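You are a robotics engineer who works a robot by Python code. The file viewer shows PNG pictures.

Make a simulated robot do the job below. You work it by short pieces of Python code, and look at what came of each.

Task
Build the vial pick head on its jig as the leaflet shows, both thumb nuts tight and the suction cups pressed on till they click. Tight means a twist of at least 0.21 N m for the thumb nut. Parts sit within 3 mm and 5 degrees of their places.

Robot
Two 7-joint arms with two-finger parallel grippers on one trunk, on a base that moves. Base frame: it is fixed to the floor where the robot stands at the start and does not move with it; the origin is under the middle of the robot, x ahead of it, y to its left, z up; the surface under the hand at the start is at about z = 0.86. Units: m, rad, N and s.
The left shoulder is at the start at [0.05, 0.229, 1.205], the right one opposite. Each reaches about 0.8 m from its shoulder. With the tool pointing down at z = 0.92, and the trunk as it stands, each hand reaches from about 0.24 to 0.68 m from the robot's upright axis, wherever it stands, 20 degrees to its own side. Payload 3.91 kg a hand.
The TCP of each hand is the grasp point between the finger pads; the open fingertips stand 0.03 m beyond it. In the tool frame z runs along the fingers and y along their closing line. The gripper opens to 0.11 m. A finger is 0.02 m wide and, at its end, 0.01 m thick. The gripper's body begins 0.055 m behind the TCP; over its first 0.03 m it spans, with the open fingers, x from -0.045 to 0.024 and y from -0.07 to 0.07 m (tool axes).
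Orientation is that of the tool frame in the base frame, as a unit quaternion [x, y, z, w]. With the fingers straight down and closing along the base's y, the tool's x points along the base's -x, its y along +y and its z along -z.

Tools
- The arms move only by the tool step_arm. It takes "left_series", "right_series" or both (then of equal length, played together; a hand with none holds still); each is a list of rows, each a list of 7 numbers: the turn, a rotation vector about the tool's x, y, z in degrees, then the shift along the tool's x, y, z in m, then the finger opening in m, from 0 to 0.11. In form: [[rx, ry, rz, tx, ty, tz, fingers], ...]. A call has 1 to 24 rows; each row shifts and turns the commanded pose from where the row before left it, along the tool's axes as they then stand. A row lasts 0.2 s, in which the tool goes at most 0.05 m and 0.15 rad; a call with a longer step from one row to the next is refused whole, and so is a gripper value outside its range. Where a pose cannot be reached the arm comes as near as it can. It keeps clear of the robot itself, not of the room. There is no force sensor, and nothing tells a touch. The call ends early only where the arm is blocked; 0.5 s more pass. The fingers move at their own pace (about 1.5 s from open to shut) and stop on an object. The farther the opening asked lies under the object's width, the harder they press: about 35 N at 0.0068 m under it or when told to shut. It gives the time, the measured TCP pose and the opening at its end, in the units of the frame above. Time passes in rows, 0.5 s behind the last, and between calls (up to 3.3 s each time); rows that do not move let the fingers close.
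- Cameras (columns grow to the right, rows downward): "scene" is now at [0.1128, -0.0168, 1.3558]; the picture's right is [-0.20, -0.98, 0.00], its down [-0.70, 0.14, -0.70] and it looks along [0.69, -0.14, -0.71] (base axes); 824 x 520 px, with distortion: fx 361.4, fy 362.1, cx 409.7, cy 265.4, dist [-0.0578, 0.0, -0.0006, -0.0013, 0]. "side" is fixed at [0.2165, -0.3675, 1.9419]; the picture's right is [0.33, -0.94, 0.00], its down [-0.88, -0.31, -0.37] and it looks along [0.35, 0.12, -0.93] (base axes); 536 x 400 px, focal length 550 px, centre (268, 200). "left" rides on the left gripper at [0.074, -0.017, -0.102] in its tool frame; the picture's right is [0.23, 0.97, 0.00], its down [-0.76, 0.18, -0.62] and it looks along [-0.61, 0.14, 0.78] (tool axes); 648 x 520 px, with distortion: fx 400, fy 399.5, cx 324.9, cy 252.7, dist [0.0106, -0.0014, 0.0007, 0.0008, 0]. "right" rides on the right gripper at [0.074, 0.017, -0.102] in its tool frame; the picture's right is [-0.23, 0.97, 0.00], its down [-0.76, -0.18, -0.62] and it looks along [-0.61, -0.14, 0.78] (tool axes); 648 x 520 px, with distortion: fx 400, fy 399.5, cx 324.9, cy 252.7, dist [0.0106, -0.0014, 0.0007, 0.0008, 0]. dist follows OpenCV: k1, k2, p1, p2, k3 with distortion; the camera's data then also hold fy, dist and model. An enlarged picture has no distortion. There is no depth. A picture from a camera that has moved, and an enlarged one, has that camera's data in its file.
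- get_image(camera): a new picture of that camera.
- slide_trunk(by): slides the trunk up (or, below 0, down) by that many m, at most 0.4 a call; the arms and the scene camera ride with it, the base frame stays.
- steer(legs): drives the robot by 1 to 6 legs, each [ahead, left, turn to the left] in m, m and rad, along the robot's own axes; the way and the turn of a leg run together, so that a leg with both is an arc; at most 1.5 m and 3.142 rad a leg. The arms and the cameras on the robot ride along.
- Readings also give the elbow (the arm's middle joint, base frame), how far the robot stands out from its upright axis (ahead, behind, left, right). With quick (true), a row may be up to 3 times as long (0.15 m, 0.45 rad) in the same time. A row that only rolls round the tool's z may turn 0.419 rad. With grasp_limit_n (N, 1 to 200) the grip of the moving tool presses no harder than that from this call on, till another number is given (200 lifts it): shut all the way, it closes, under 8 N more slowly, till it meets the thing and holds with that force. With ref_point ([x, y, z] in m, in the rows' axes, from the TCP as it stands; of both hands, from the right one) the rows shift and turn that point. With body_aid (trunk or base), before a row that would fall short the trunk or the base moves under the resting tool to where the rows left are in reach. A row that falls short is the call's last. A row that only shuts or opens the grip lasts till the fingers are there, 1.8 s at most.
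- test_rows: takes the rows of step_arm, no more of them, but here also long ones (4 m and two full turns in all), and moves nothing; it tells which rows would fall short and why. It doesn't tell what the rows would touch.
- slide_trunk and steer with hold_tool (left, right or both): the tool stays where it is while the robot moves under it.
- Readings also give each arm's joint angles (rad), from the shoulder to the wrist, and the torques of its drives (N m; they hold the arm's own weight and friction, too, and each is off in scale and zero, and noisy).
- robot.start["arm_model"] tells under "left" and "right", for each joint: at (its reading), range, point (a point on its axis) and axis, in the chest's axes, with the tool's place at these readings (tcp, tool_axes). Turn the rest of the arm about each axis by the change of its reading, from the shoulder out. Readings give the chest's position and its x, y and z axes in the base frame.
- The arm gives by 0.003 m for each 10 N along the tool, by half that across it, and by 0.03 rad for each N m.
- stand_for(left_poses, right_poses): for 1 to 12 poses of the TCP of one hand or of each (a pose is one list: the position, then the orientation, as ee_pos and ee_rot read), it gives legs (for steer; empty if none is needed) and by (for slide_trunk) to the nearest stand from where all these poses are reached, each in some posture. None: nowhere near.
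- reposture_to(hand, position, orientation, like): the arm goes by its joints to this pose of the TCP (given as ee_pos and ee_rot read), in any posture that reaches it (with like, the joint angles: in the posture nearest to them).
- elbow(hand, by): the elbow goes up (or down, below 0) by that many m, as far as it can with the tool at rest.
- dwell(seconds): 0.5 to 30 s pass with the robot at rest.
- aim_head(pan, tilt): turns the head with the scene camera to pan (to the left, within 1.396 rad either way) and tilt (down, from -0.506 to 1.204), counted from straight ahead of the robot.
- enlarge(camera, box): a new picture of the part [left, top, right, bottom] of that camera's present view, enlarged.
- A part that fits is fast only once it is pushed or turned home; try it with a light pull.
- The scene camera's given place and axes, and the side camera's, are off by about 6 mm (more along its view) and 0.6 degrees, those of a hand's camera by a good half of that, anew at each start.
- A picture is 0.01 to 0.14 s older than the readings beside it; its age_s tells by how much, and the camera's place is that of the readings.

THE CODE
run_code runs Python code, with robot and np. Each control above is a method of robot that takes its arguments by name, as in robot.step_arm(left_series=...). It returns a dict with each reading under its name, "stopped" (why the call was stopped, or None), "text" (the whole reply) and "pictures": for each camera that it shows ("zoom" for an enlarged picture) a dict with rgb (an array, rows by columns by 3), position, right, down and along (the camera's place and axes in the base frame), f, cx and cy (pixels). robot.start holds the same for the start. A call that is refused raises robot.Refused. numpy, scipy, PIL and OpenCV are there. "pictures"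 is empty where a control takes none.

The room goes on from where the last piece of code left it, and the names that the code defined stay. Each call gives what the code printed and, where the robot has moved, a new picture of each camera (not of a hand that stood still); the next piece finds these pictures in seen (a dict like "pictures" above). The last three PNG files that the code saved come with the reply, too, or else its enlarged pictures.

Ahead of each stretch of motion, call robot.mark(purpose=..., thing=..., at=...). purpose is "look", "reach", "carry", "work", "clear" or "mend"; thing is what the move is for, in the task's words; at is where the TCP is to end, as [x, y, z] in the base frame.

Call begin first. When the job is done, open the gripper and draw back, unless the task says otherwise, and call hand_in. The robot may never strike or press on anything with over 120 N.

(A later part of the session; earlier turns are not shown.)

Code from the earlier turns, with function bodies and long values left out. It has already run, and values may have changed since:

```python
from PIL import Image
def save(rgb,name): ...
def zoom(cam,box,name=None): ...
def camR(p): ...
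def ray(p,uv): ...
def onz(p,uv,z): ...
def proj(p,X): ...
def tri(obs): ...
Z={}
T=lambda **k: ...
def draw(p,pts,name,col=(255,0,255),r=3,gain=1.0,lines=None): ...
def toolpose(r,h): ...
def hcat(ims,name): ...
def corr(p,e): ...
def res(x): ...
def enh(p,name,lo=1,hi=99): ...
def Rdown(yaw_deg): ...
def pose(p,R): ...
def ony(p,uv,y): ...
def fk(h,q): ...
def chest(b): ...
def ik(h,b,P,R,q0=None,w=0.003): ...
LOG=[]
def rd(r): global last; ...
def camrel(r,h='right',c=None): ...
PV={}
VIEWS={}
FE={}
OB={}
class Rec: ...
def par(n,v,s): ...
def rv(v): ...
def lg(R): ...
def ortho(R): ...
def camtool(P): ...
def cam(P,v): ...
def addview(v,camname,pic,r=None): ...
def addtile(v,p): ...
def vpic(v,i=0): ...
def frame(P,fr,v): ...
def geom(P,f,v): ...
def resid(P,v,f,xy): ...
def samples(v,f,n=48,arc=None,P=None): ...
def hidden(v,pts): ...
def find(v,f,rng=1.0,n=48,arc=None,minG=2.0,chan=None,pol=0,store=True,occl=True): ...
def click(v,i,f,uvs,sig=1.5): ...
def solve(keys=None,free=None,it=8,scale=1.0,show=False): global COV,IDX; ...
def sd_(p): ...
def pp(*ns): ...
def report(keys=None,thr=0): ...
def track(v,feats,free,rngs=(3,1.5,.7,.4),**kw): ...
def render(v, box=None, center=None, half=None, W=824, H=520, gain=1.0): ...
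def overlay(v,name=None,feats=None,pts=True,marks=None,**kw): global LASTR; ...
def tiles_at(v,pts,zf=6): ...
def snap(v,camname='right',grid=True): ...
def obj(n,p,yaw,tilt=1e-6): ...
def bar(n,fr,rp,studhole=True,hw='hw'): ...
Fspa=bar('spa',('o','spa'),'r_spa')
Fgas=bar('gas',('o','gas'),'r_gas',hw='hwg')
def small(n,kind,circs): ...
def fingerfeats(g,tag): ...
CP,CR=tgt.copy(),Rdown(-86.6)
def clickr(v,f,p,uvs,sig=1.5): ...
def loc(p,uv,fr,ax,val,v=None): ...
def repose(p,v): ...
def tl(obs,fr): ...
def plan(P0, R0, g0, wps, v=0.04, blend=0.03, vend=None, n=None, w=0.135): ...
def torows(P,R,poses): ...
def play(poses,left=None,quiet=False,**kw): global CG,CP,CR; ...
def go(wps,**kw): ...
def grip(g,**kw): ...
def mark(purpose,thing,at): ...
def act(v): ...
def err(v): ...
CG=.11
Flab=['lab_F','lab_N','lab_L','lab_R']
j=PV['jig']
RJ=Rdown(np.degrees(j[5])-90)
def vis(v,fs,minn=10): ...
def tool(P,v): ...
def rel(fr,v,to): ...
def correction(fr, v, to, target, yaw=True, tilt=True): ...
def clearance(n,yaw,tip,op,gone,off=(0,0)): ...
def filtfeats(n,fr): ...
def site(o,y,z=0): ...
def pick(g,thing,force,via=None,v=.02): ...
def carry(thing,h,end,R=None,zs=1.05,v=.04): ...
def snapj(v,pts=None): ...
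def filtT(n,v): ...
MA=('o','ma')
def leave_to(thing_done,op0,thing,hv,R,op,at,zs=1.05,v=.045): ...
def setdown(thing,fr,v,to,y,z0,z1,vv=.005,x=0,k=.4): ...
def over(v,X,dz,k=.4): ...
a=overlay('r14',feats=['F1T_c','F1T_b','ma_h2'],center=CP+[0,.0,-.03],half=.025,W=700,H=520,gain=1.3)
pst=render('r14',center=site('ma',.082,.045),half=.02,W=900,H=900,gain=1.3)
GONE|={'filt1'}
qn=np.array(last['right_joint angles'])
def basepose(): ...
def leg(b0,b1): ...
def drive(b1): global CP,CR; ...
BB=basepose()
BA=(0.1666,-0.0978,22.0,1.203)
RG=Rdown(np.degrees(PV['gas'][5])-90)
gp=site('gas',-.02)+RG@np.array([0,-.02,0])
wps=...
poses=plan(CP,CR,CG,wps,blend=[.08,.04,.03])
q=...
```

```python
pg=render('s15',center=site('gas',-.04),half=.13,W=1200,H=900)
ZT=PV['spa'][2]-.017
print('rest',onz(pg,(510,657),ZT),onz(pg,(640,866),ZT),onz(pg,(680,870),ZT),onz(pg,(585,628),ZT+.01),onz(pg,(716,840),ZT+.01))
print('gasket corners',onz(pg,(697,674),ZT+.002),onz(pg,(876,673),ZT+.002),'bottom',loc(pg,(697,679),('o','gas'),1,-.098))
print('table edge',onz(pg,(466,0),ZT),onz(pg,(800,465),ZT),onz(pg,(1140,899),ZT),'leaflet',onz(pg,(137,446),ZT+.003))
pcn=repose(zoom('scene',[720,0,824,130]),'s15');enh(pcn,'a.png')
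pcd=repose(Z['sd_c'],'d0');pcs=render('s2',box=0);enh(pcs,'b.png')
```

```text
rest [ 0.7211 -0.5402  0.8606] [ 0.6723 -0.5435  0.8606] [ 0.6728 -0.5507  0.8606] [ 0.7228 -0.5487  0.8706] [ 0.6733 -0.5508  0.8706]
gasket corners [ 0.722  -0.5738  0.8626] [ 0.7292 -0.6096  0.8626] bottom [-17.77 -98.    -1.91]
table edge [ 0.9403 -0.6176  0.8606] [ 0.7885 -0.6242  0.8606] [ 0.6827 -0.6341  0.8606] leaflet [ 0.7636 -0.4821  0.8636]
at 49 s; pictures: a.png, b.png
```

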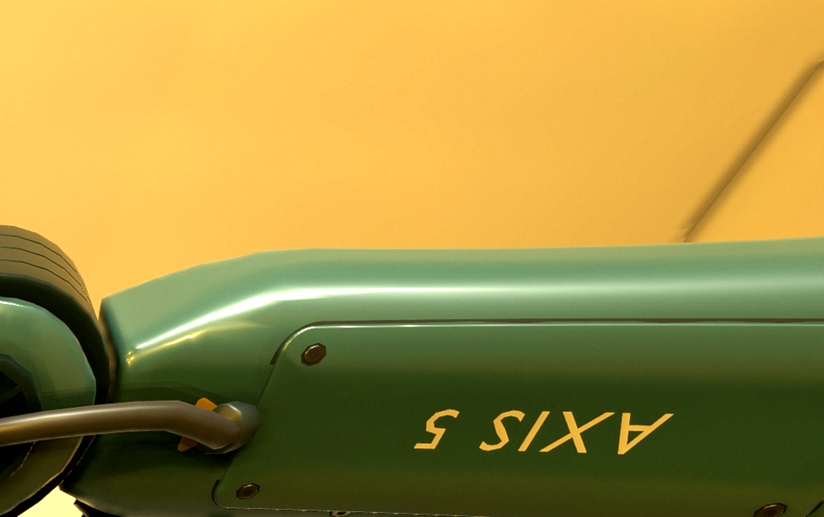

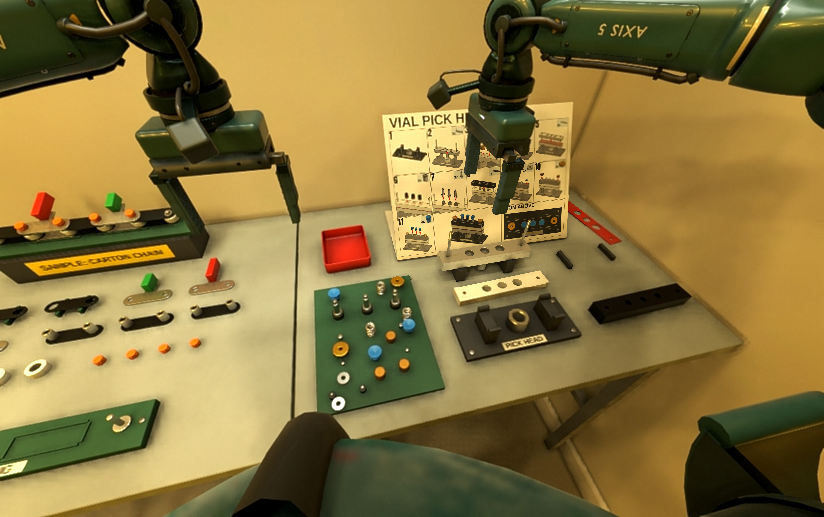

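```python
def plan2d(obs):
    A=np.zeros((2,2));b=np.zeros(2)
    for p,uv in obs:
        o,d=ray(p,uv);d=d[:2]/np.linalg.norm(d[:2]);M=np.eye(2)-np.outer(d,d);A+=M;b+=M@o[:2]
    X=np.linalg.solve(A,b);return X,[round(1000*abs(np.cross(ray(p,uv)[1][:2]/np.linalg.norm(ray(p,uv)[1][:2]),X-ray(p,uv)[0][:2])),1) for p,uv in obs]
print(plan2d([(pcn,(687,237)),(pcn,(812,68)),(pcd,(425,243)),(pcd,(530,93)),(pcs,(601,90)),(pcs,(578,145))]))
```

```text
(array([ 1.0184, -0.6177]), [np.float64(1.5), np.float64(3.1), np.float64(0.2), np.float64(0.4), np.float64(2.2), np.float64(1.8)])
at 49 s; pictures: none, as the robot has not moved
```

```python
gp=site('gas',-.008)+RG@np.array([0,-.017,0]);print(gp)
wps=[(np.array([.74,-.33,1.07]),Rdown(-110),.07),(np.array([.775,-.53,1.06]),Rdown(-163),.079),(np.r_[gp[:2],1.015],RG,.079),(np.r_[gp[:2],.925],RG,.079)]
mark('reach','gasket',np.r_[gp[:2],ZT+.03]);go(wps,blend=[.08,.04,.03],vend=3.5)
snap('r16');track('r16',Fgas,['v:r16'],rngs=(3,1.5,.7,.4));err('r16');report([k for k in OB if k[0]=='r16'])
overlay('r16','a.png',center=site('gas',-.01),half=.09,W=1200,H=900,gain=1.5);zoom('side',[390,60,530,260],'b.png')
```

```text
[ 0.8105 -0.5582  0.863 ]
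t 53.4 stopped None R [0.8091, -0.5589, 0.9249] [0.995, 0.099, 0.001, 0.002] gap 0.0793 
  q [1.597, 1.192, -2.068, 0.74, -1.204, 1.264, -0.325] tq [10.09, -0.02, 3.16, -2.07, -0.19, -0.1, 0.02] elb [0.5266, -0.5035, 1.1995] chest [0.1661, -0.0984, 1.2038]
  read-cmd [-1.4 -0.7 -0.1] [-3.8 -2.4  3.5] rows 19
r16 actual-cmd mm [-0.87  0.2  -1.27] mrad [-4.2  -1.34  3.89]
r16/gas_h0 n48 0.9 in70%; r16/gas_h1 n48 0.8 in64%; r16/gas_h2 n48 1.2 in64%; r16/gas_sR n48 1.4 in91%; r16/gas_eN n36 0.2 in100%; r16/gas_eF n34 0.6 in100%;
at 53 s; pictures: scene, right, side, a.png, b.png
```

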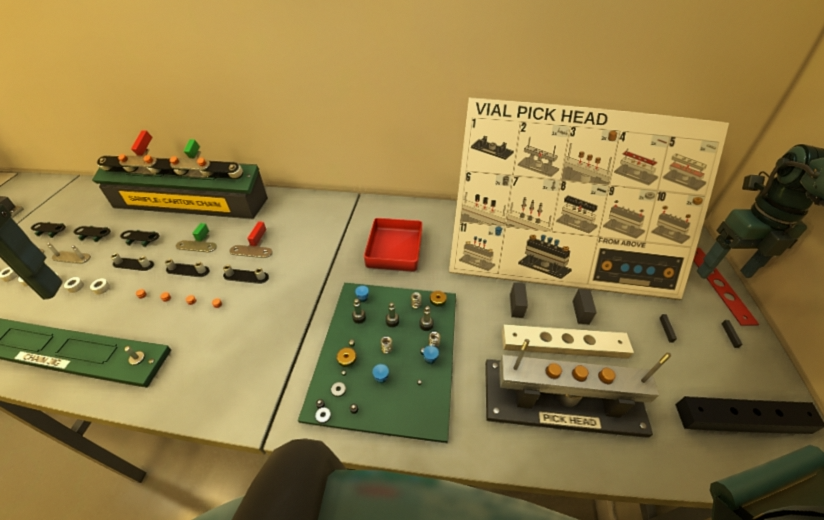

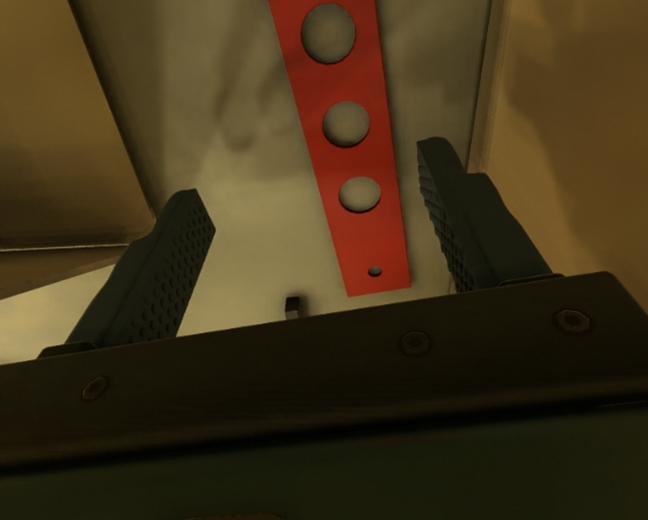

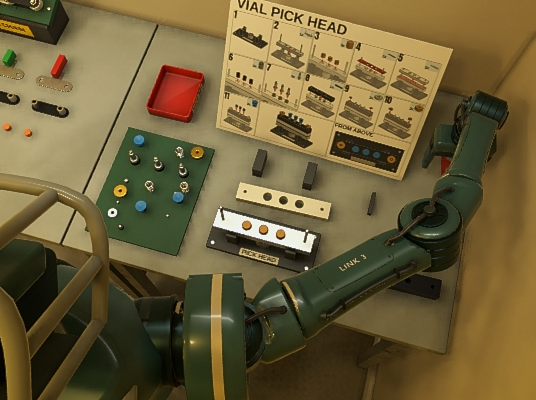

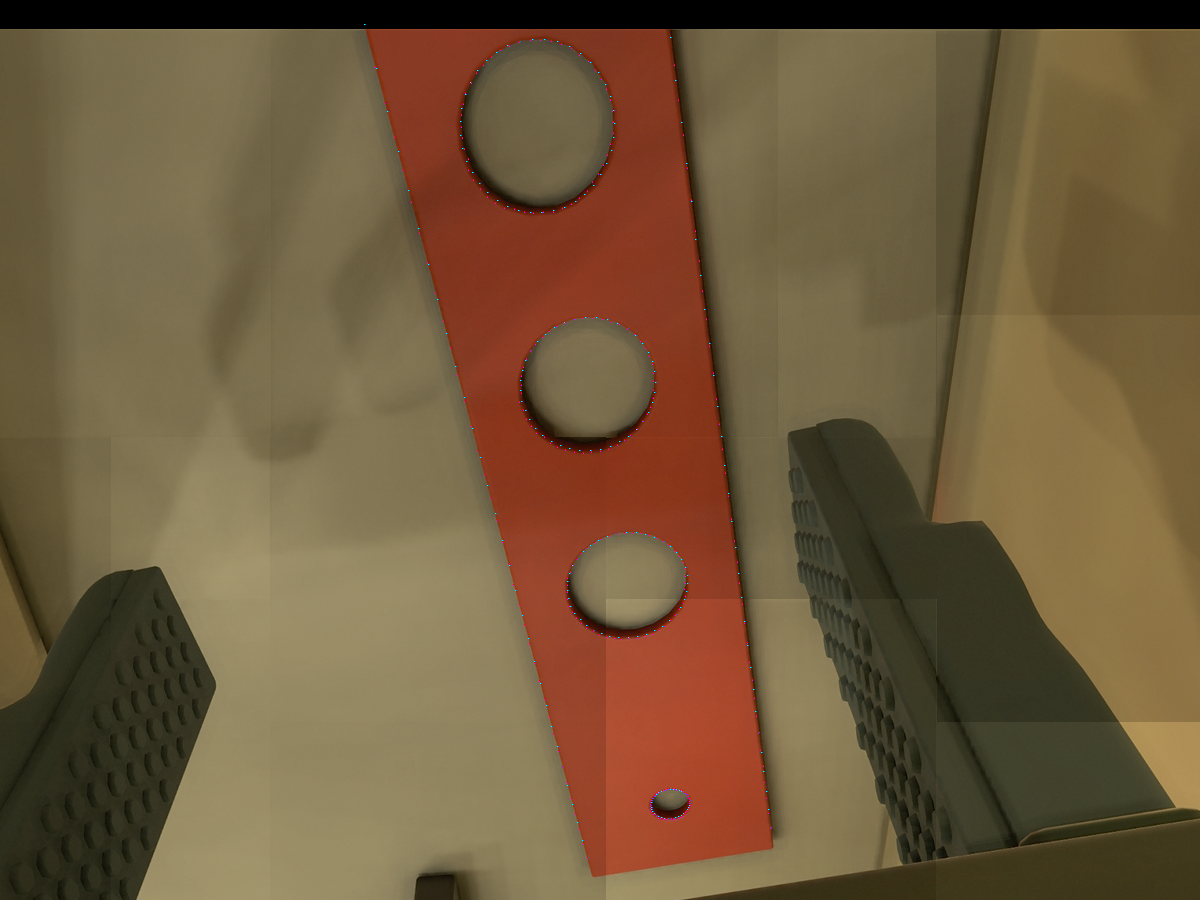

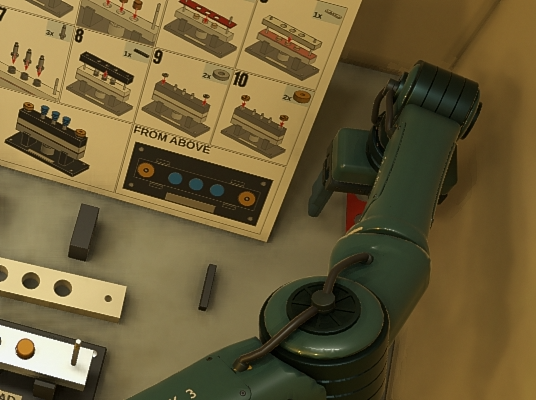

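```python
solve();pp('mount','fg','gas','spa');err('r16')
ZG=PV['gas'][2]-.002
gp=site('gas',-.008)+RG@np.array([0,-.017,0]);gp[2]=ZG+.0003
g=over('r16',gp,PV['fg'][2],k=.5);print(g)
mark('reach','gasket',g);go([(g,CR,.079)],v=.012,vend=3.5)
snap('r17');track('r17',Fgas,['v:r17'],rngs=(2,1,.5));err('r17')
p,R=tool(PV,'r17');t,Rg=frame(PV,('o','gas'),None)
print('finger corners rel gasket top',[np.round(1000*Rg.T@(p+R@[x,y,PV['fg'][2]]-t),2) for x in(-.01,.01) for y in(-.0395,.0395)])
overlay('r17','a.png',center=site('gas',-.0),half=.07,W=1200,H=900,gain=1.8);zoom('scene',[680,220,800,300],'b.png')
```

```text
mount [ 6.11  0.81  1.94  3.32 -1.51 -4.66] +- [0.11 0.29 0.39 0.47 0.63 0.58]
fg [ 9.8   0.98 29.72] +- [0.09 0.14 0.48]
gas [  821.68  -573.1    863.07     0.       0.   -1375.46] +- [0.32 0.31 0.5  0.   0.   0.98]
spa [ 630.29 -259.55  877.7     0.      0.     98.19] +- [0.14 0.2  0.46 0.   0.   0.69]
r16 actual-cmd mm [-0.87  0.39 -1.03] mrad [-3.9  -1.87  4.23]
[ 0.8109 -0.5581  0.8916]
t 54.7 stopped None R [0.8118, -0.5585, 0.8907] [0.995, 0.099, 0.002, 0.001] gap 0.0793 
  q [1.478, 1.133, -2.08, 0.649, -1.103, 1.19, -0.377] tq [10.18, 1.64, 2.58, -2.86, -0.13, -0.07, -0.02] elb [0.5355, -0.4899, 1.1815] chest [0.1662, -0.0987, 1.2063]
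  read-cmd [ 0.9 -0.4 -0.9] [-1.6 -4.2  3.5] rows 5
r17 actual-cmd mm [ 0.27  0.66 -0.94] mrad [-2.12 -3.98  4.19]
finger corners rel gasket top [array([-56.82, -17.29,  -2.27]), array([ 22.18, -17.  ,  -2.04]), array([-56.9 ,   2.71,  -2.2 ]), array([22.1 ,  3.  , -1.97])]
at 55 s; pictures: scene, right, side, a.png, b.png
```

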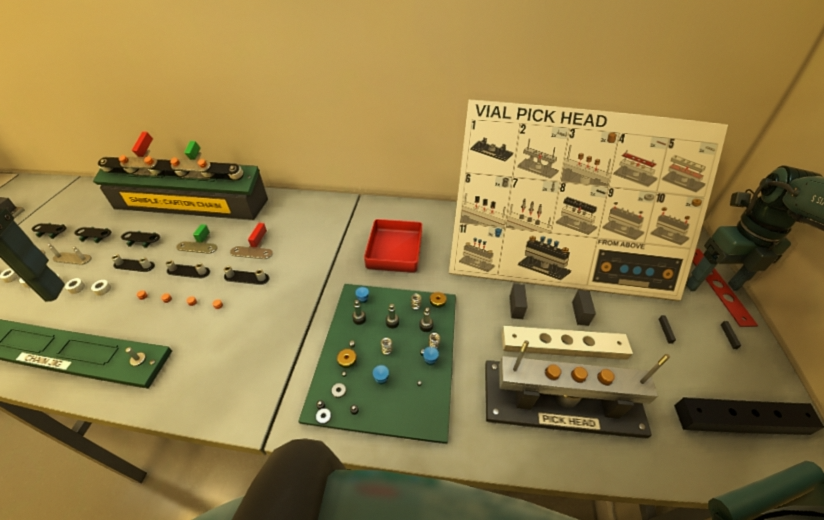

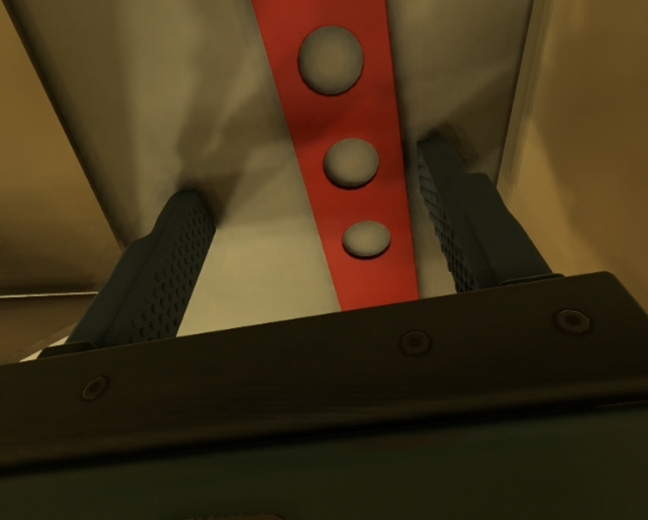

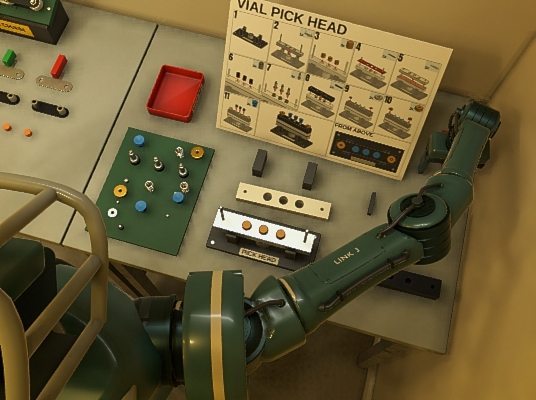

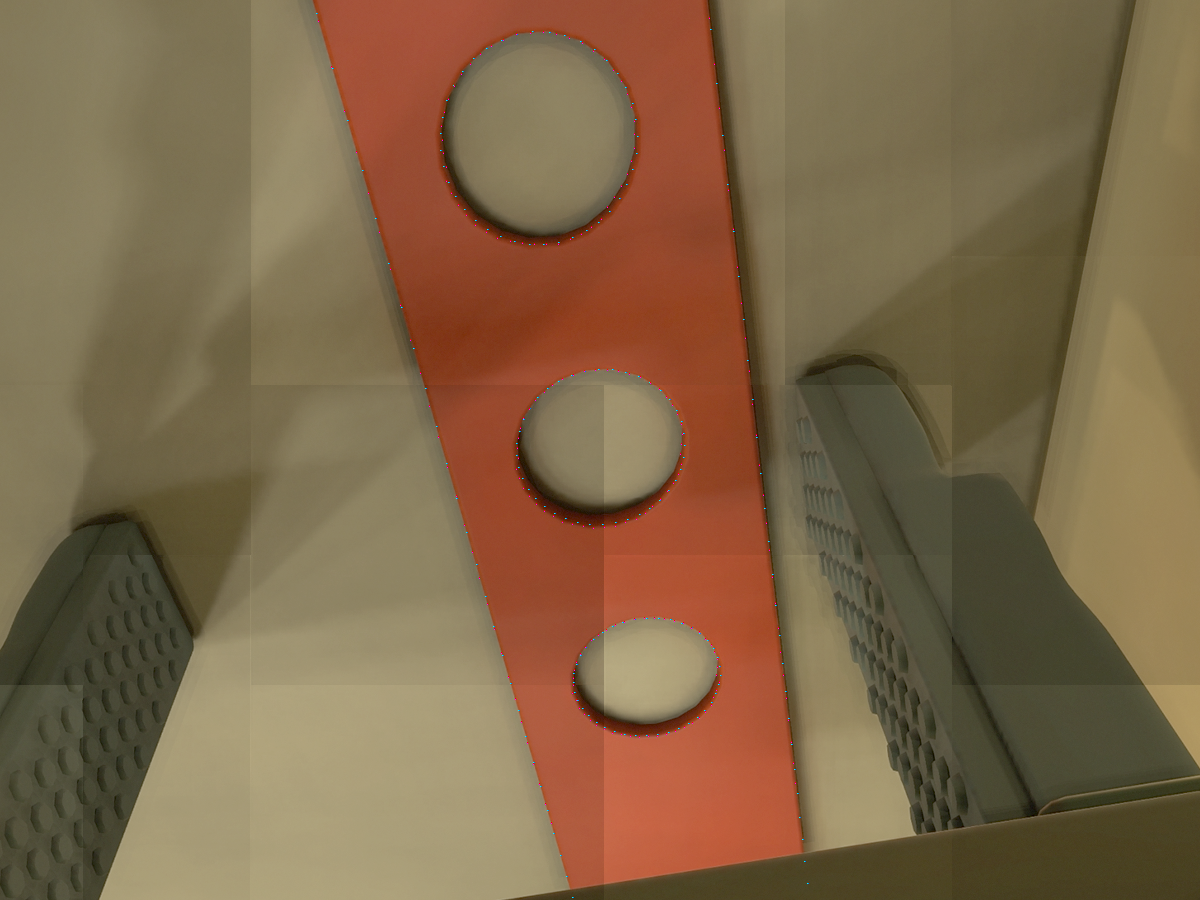

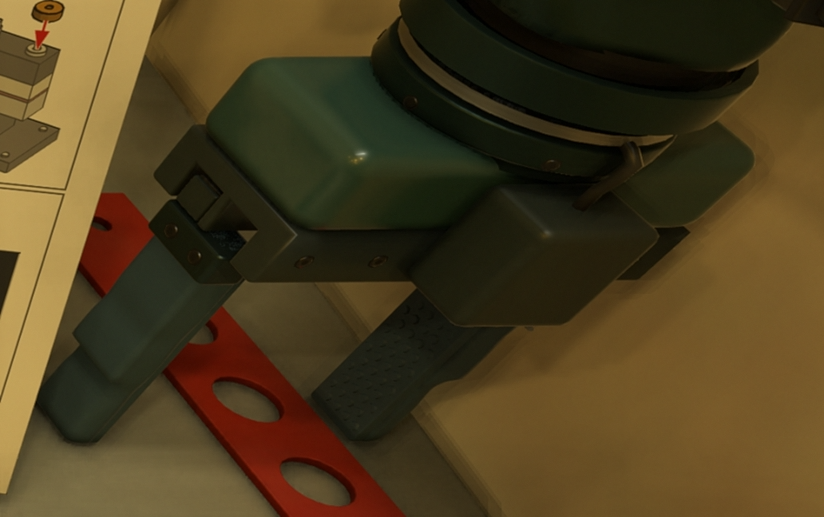

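```python
play([(CP,CR,g) for g in(.072,.064,.056,.048,.041)]+[(CP,CR,0.0)]*3,grasp_limit_n=15)
snap('r18');overlay('r18','a.png',center=site('gas',-.0),half=.07,W=1200,H=900,gain=1.8);zoom('scene',[680,240,800,340],'b.png')
```

```text
t 57.9 stopped None R [0.8121, -0.5579, 0.8905] [0.995, 0.096, 0.002, 0.001] gap 0.0356 
  q [1.48, 1.138, -2.079, 0.656, -1.105, 1.189, -0.367] tq [9.86, 1.35, 2.47, -2.54, -0.12, -0.07, -0.01] elb [0.5355, -0.4946, 1.186] chest [0.1661, -0.0987, 1.2063]
  read-cmd [ 1.2  0.2 -1.1] [-1.6 -4.2 -2.5] rows 8
at 58 s; pictures: scene, right, side, a.png, b.png
```

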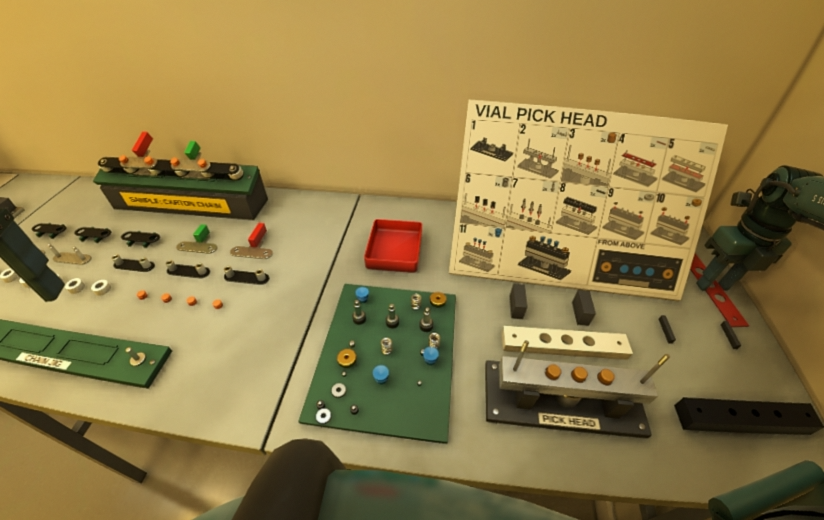

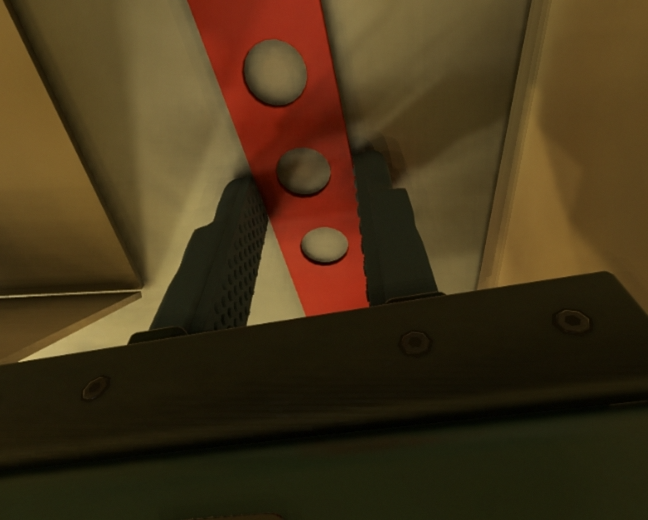

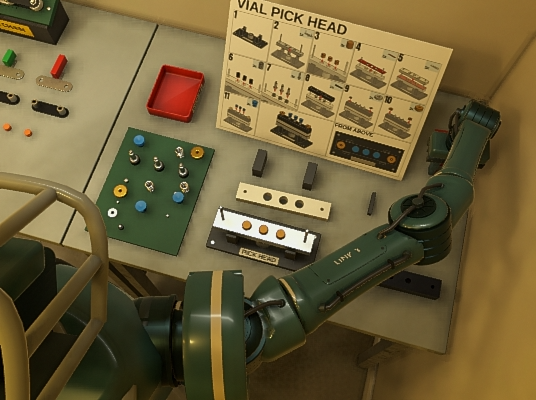

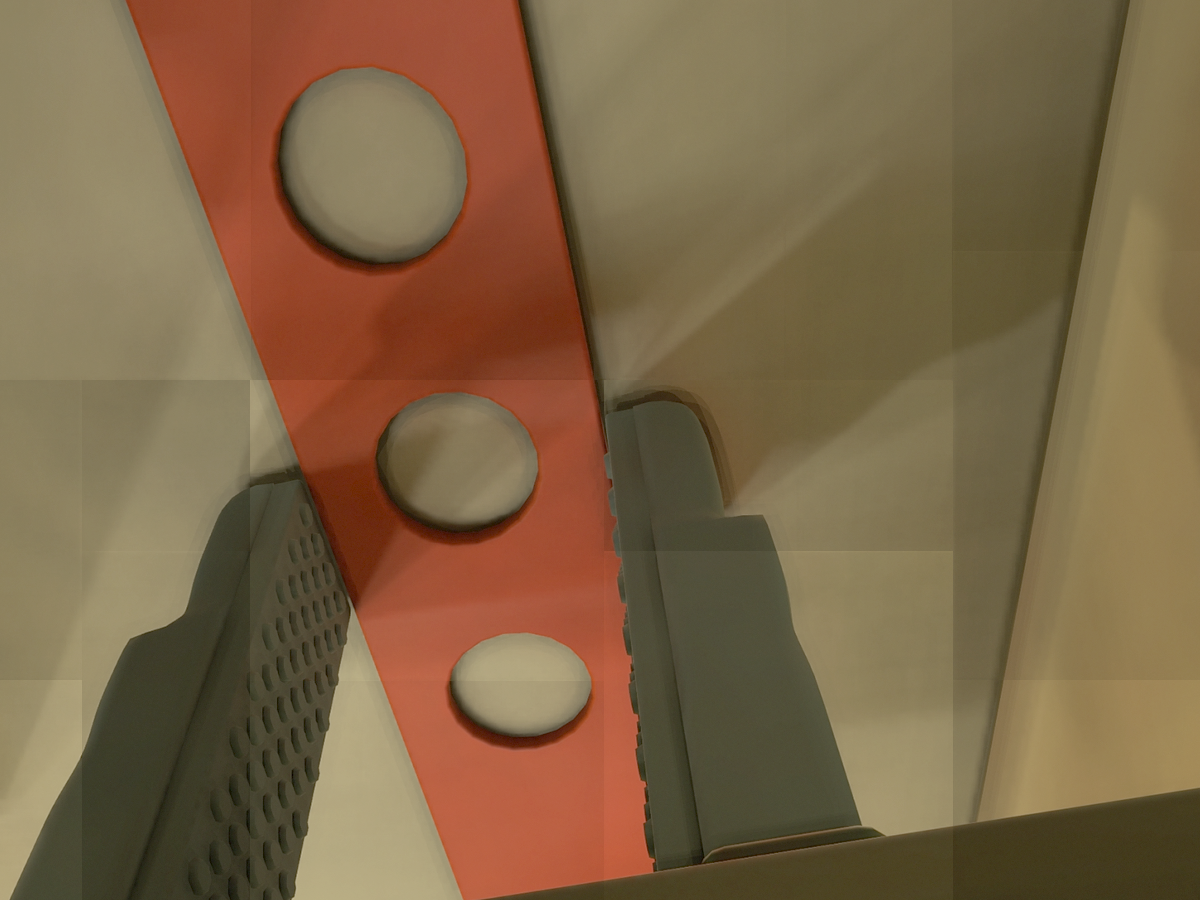

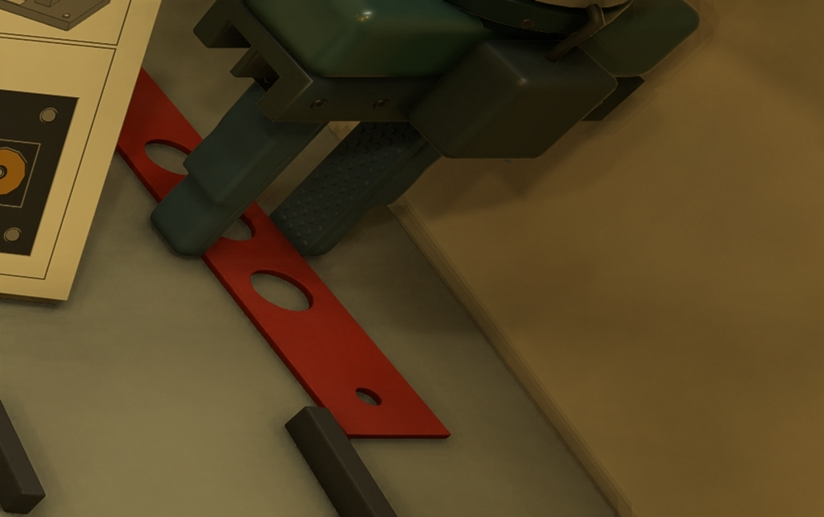

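```python
par('gasT',[-.007,0,-.0278,0,0,np.pi/2],[.003,.001,.002,.03,.03,.02]);FgT=bar('gasT',('t','gasT'),'r_gas',hw='hwg')
GF=['gasT_h0','gasT_h1','gasT_h2','gasT_eN','gasT_eF']
track('r18',GF,['gasT'],rngs=(3,1.5,.7,.4));pp('gasT');gas0=PV['gasT'].copy()
hB=site('ma',gas0[0],0);hB[2]=1.05
bA=basepose();D=rv([0,0,bA[2]-BB[2]]);hA=D@(hB-np.r_[BB[:2],0])+np.r_[bA[:2],0];RA=D@RJ;print(hB,hA)
mark('carry','gasket',site('ma',gas0[0],.030))
go([(CP+[0,0,.035],CR,0),(np.array([.742,-.535,1.065]),Rdown(-168),0),(np.array([.715,-.40,1.07]),Rdown(-145),0),(hA,RA,0)],blend=[.015,.04,.06],v=.036)
assert last['right_finger_gap']>.033
zoom('right',[150,0,480,330],'a.png')
```

```text
gasT [  -7.34    0.13  -28.3     0.44   -1.56 1568.33] +- [0.05 0.02 0.11 5.09 1.86 0.52]
[ 0.5386 -0.2562  1.05  ] [ 0.6317 -0.2224  1.05  ]
t 62.5 stopped None R [0.6316, -0.2227, 1.0494] [0.545, 0.839, 0.0, 0.0] gap 0.0356 
  q [2.014, 1.175, -1.953, 2.089, -1.412, 1.515, -0.723] tq [8.56, -2.36, 5.38, -0.99, -0.11, -0.1, -0.09] elb [0.5218, -0.5028, 1.2534] chest [0.1654, -0.0985, 1.2007]
  read-cmd [-0.1 -0.3 -0.6] [0.  0.  3.3] rows 21
at 62 s; pictures: scene, right, side, a.png
```

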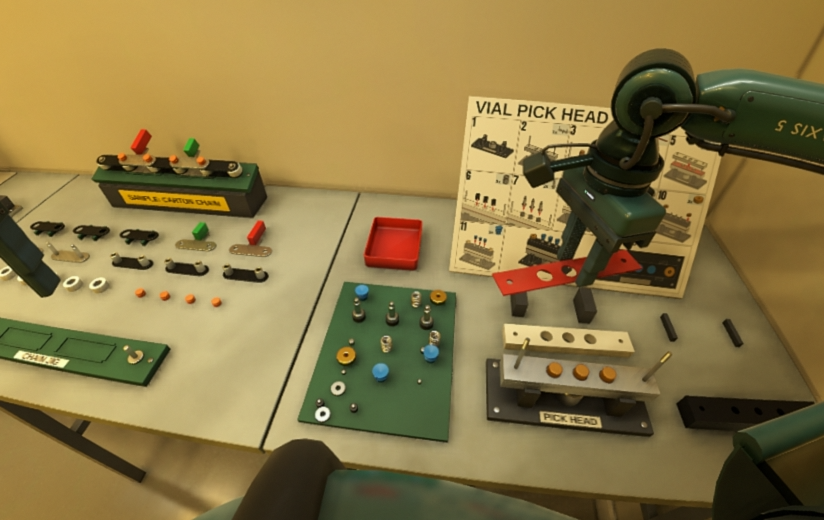

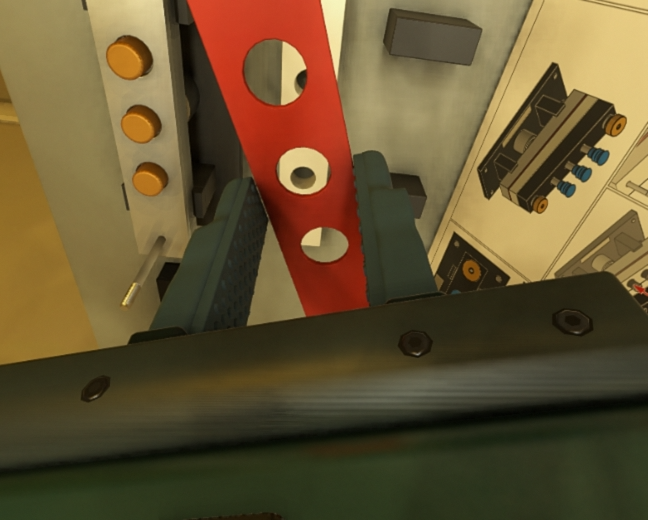

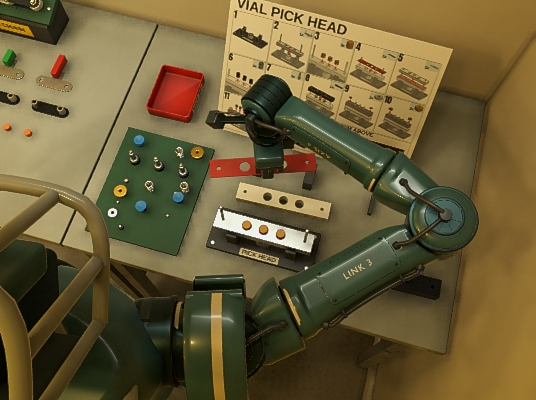

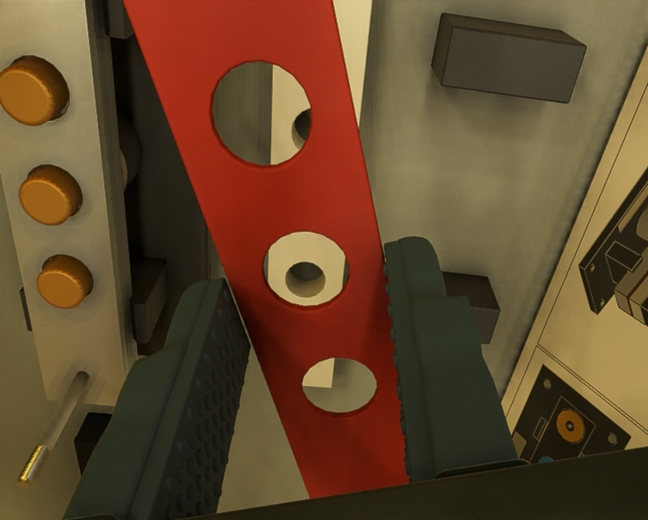

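```python
snap('r19');snap('s19','scene');VIEWS['s19']['toolview']='r19'
gw=lambda v,y,n='gasT':(lambda p,R:p+R@np.array([0,y,0]))(*frame(PV,('t',n),v))
tiles_at('s19',[j[:3]+[-.03,.085,-.02],j[:3]+[-.03,-.06,-.02],j[:3]+[0,.07,.06],j[:3]+[0,-.08,.06],j[:3]+[0,0,.04],PV['spa'][:3],gw('r19',.07),gw('r19',-.07),gw('r19',0)])
track('s19',['js0','js1','js3','spa_h0','spa_h1','spa_h2','spa_sR','ma_stL','ma_stR']+Flab,['v:s19'],rngs=(2.5,1.5,.7,.5))
for i in range(3):
    n='G%d'%i;par(n,[0,(i-1)*.034,.012,0,0,0],[.001,.001,.002,1e-6,1e-6,1e-6]);filtfeats(n,('c',MA,n))
for k in list(OB):
    if k[0]=='r18':OB.pop(k)
GS={'gasT_sL':{},'gasT_sR':{},'gasT_h2':{},'gasT_eL':{},'gasT_eR':{},'gasT_eF':dict(arc=(.7,.97))}
track('r19',['ma_stR','ma_eN','ma_eR'],['v:r19'],rngs=(1.5,.8))
for rg in(1.5,.8,.4):
    for f in GF:find('r19',f,rg)
    for f,k in GS.items():find('s19',f,rg*1.5,**k)
    for i in range(3):
        for v in('r19','s19','r15'):find(v,'G%d_c'%i,rg)
    find('r19','ma_stR',rg)
    solve([k for k in OB if k[0] in('r19','s19') or k[1][0]=='G'],['gasT','v:r19','v:s19','G0','G1','G2'],scale=4*rg)
report([k for k in OB if k[0] in('r19','s19')]);pp('gasT','G0','G1','G2');err('r19')
overlay('s19','a.png',center=gw('r19',0),half=.13,W=1300,H=700,gain=1.3);overlay('r19','b.png',center=site('ma',-.03,.03),half=.07,W=900,H=1000,gain=1.3)
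drive(BB)
```

```text
s19/js0 n48 0.5 in100%; s19/js1 n48 1.1 in100%; s19/js3 n48 0.4 in100%; s19/spa_h0 n48 0.3 in100%; s19/spa_h1 n48 0.3 in100%; s19/spa_h2 n48 0.3 in100%; s19/spa_sR n48 0.2 in100%; s19/ma_stL n46 0.4 in97%; s19/ma_stR n48 0.2 in97%; s19/lab_F n48 0.1 in100%; s19/lab_N n48 0.4 in100%; s19/lab_L n48 0.1 in100%; s19/lab_R n48 0.1 in100%; r19/ma_stR n44 0.5 in100%; r19/ma_eN n38 0.4 in100%; r19/ma_eR n19 0.5 in84%; r19/gasT_h0 n47 1.1 in76%; r19/gasT_h1 n48 0.9 in70%; r19/gasT_h2 n48 2.9 in35%; r19/gasT_eN n31 1.2 in100%; r19/gasT_eF n13 0.8 in100%; s19/gasT_sL n48 1.2 in66%; s19/gasT_sR n48 0.7 in100%; s19/gasT_h2 n48 0.9 in87%; s19/gasT_eL n48 3.9 in2%; s19/gasT_eR n48 0.1 in97%; s19/gasT_eF n12 0.1 in91%; r19/G0_c n48 0.5 in89%; s19/G0_c n46 0.4 in100%; r19/G1_c n48 0.5 in87%; s19/G1_c n45 0.3 in100%; r19/G2_c n48 0.4 in91%; s19/G2_c n41 0.4 in100%; 
gasT [  -7.32    0.08  -28.52   -2.62   -5.51 1568.76] +- [0.04 0.02 0.07 2.74 0.81 0.36]
G0 [  0.26 -33.95  10.2    0.     0.     0.  ] +- [0.05 0.07 0.1  0.   0.   0.  ]
G1 [ 0.06  0.14 10.2   0.    0.    0.  ] +- [0.04 0.06 0.09 0.   0.   0.  ]
G2 [-0.7  33.86 10.15  0.    0.    0.  ] +- [0.04 0.05 0.09 0.   0.   0.  ]
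r19 actual-cmd mm [-1.09  0.22 -0.72] mrad [-0.98 -2.61  1.96]
leg [0.003942078320362976, 0.1216798817809398, -0.35244559146539356]
t 64.3 stopped None R [0.5371, -0.2577, 1.0494] [0.685, 0.729, 0.0, 0.0] gap 0.0356 
  q [2.014, 1.176, -1.953, 2.089, -1.412, 1.515, -0.723] tq [8.92, -3.11, 5.18, -1.37, -0.09, -0.04, -0.03] elb [0.3356, -0.4821, 1.2549] chest [0.1443, 0.0192, 1.2013]
[0.1425, 0.0213, 0.035] [0.44, 0.295, 0.575, 0.576]
read-cmd [-1.8  0.  -0.6] [ 0.   0.  -0.8]
at 64 s; pictures: scene, right, left, side, a.png, b.png
```

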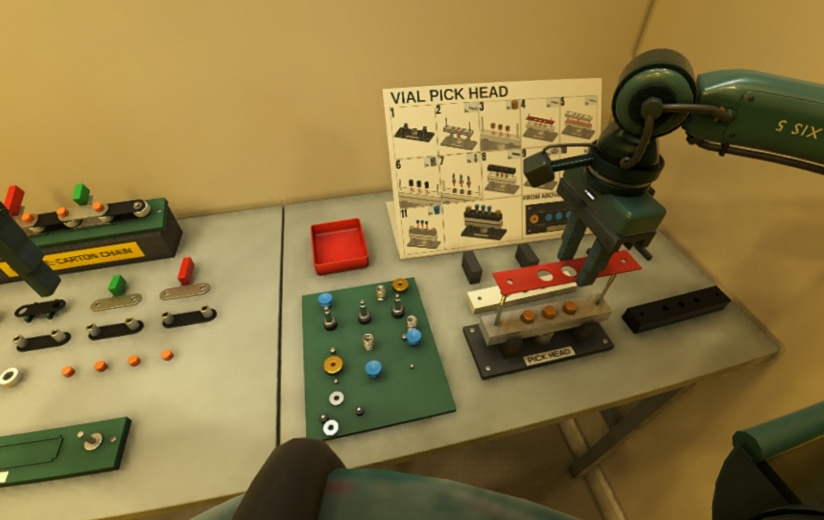

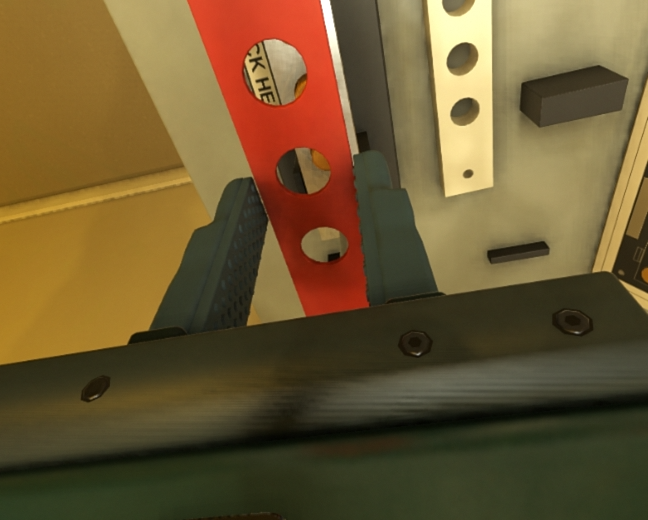

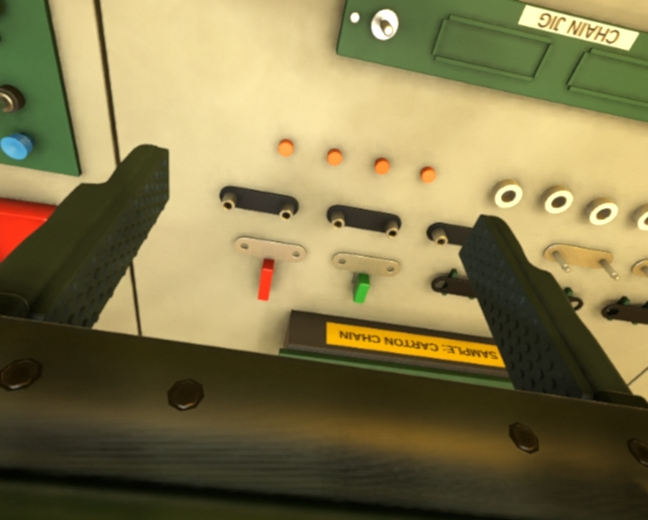

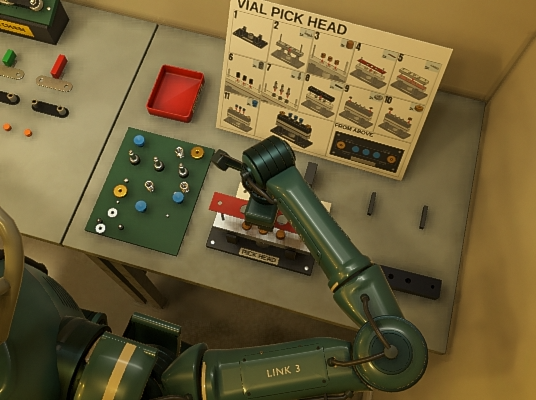

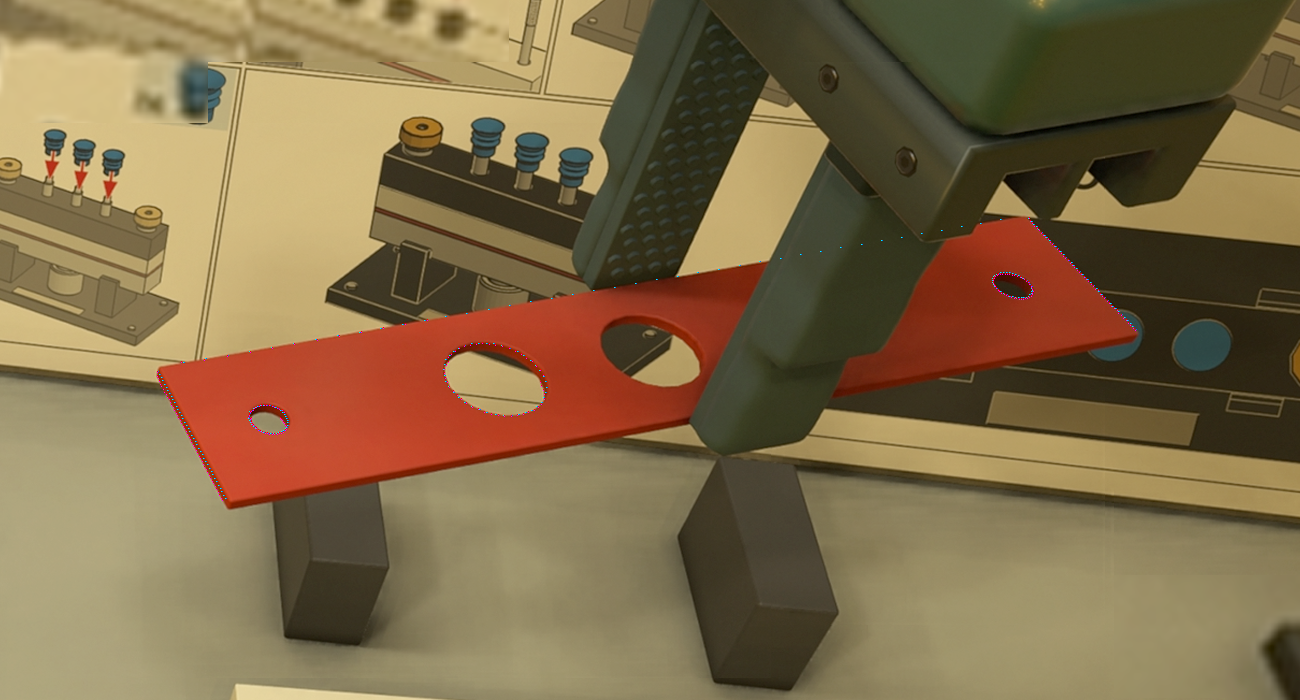

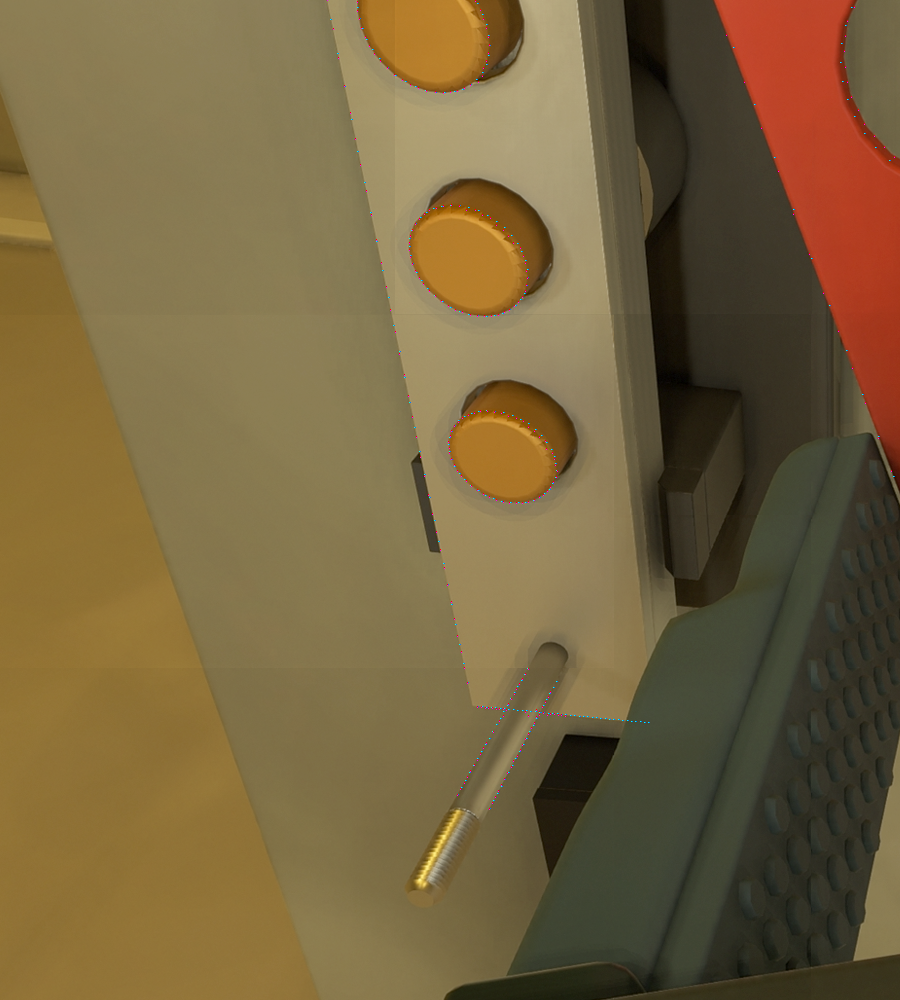

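```python
def barmeasure(v,n,handbg,GF,GS,extra=()):
    fr=('t',n)
    snap('r'+v);snap('s'+v,'scene');VIEWS['s'+v]['toolview']='r'+v
    tiles_at('s'+v,[j[:3]+[-.03,.085,-.02],j[:3]+[-.03,-.06,-.02],gw('r'+v,.07,n),gw('r'+v,-.07,n),gw('r'+v,.02,n)-[0,0,.04]])
    track('s'+v,['js0','js1','js3']+Flab,['v:s'+v],rngs=(2,1,.5))
    if handbg:track('r'+v,handbg,['v:r'+v],rngs=(2,1,.5))
    for rg in(1.5,.8,.4):
        for f in GF:find('r'+v,f,rg)
        for f,k in GS.items():find('s'+v,f,rg*1.3,**k)
        solve([k for k in OB if k[0] in('r'+v,'s'+v)],[n,'v:r'+v,'v:s'+v]+list(extra),scale=4*rg)
    report([k for k in OB if k[0] in('r'+v,'s'+v)],1.2);pp(n);err('r'+v);showrel(n,'r'+v)
def showrel(n,v):
    p,R=frame(PV,('t',n),v);t,Rt=frame(PV,MA,v)
    print('rel',[np.round(1000*x,2) for x in rel(('t',n),v,MA)],'holes-studs',[np.round(1000*(Rt.T@(p+R@[0,y,0]-t)-[0,y,0]),2) for y in(-.082,.082)])
GS={'gasT_sL':{},'gasT_sR':{},'gasT_h2':{},'gasT_eF':dict(arc=(.7,.97))}
barmeasure('20','gasT',['spa_h0','spa_h1','spa_sR','spa_eF','spa_eR','spa_eN'],GF,GS)
P1,R1=correction(('t','gasT'),'r20',MA,[0,0,.0665+.002+.0025]);P1+=.3*(tool(PV,'r20')[0]-CP)
mark('carry','gasket',P1-[0,0,.0685]);go([(P1,R1,0)],v=.008,vend=3.5)
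barmeasure('21','gasT',['spa_h0','spa_h1','spa_h2','spa_sR','spa_eF','spa_eR','spa_eN'],GF,GS)
hcat([overlay('s21',feats=['gasT_sL','ma_tipL','ma_stL'],center=site('ma',.082,.06),half=.022,W=650,H=650,gain=1.3),overlay('s21',feats=['gasT_sR','ma_tipR','ma_stR'],center=site('ma',-.082,.06),half=.022,W=650,H=650,gain=1.3)],'a.png')
```

```text
r20/gasT_h1 n46 1.3 in65%; r20/gasT_h2 n48 1.8 in54%; 
gasT [  -7.29    0.09  -28.54   -4.2    -3.72 1569.34] +- [0.03 0.02 0.07 2.95 0.8  0.36]
r20 actual-cmd mm [-1.66  0.4  -0.66] mrad [ 1.87 -3.52 -0.44]
rel [array([-1.18, -1.06, 92.03]), array([-2.07,  0.57, -2.61])] holes-studs [array([-1.4 , -1.06, 92.2 ]), array([-0.97, -1.06, 91.86])]
t 65.6 stopped None R [0.5386, -0.2554, 1.0289] [0.685, 0.729, 0.0, 0.0] gap 0.0356 
  q [1.967, 1.173, -1.97, 2.096, -1.457, 1.468, -0.714] tq [8.77, -2.23, 4.97, -0.74, -0.2, -0.1, 0.03] elb [0.3401, -0.4841, 1.2491] chest [0.1448, 0.0203, 1.2006]
  read-cmd [-0.9  1.1  0.1] [-2.1  0.4 -3.5] rows 5
r21/gasT_h0 n28 3.2 in25%; r21/gasT_h1 n45 1.6 in62%; r21/gasT_h2 n47 2.0 in53%; s21/gasT_h2 n48 1.5 in52%; 
gasT [  -7.23    0.02  -28.91  -13.89    8.42 1566.68] +- [0.03 0.02 0.09 3.48 0.83 0.36]
r21 actual-cmd mm [-2.07  1.24 -0.67] mrad [-1.83 -3.51 -3.37]
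rel [array([-0.9 ,  0.86, 70.39]), array([ 8.42,  9.93, -5.57])] holes-studs [array([-1.36,  0.86, 69.7 ]), array([-0.44,  0.85, 71.08])]
at 66 s; pictures: scene, right, side, a.png
```

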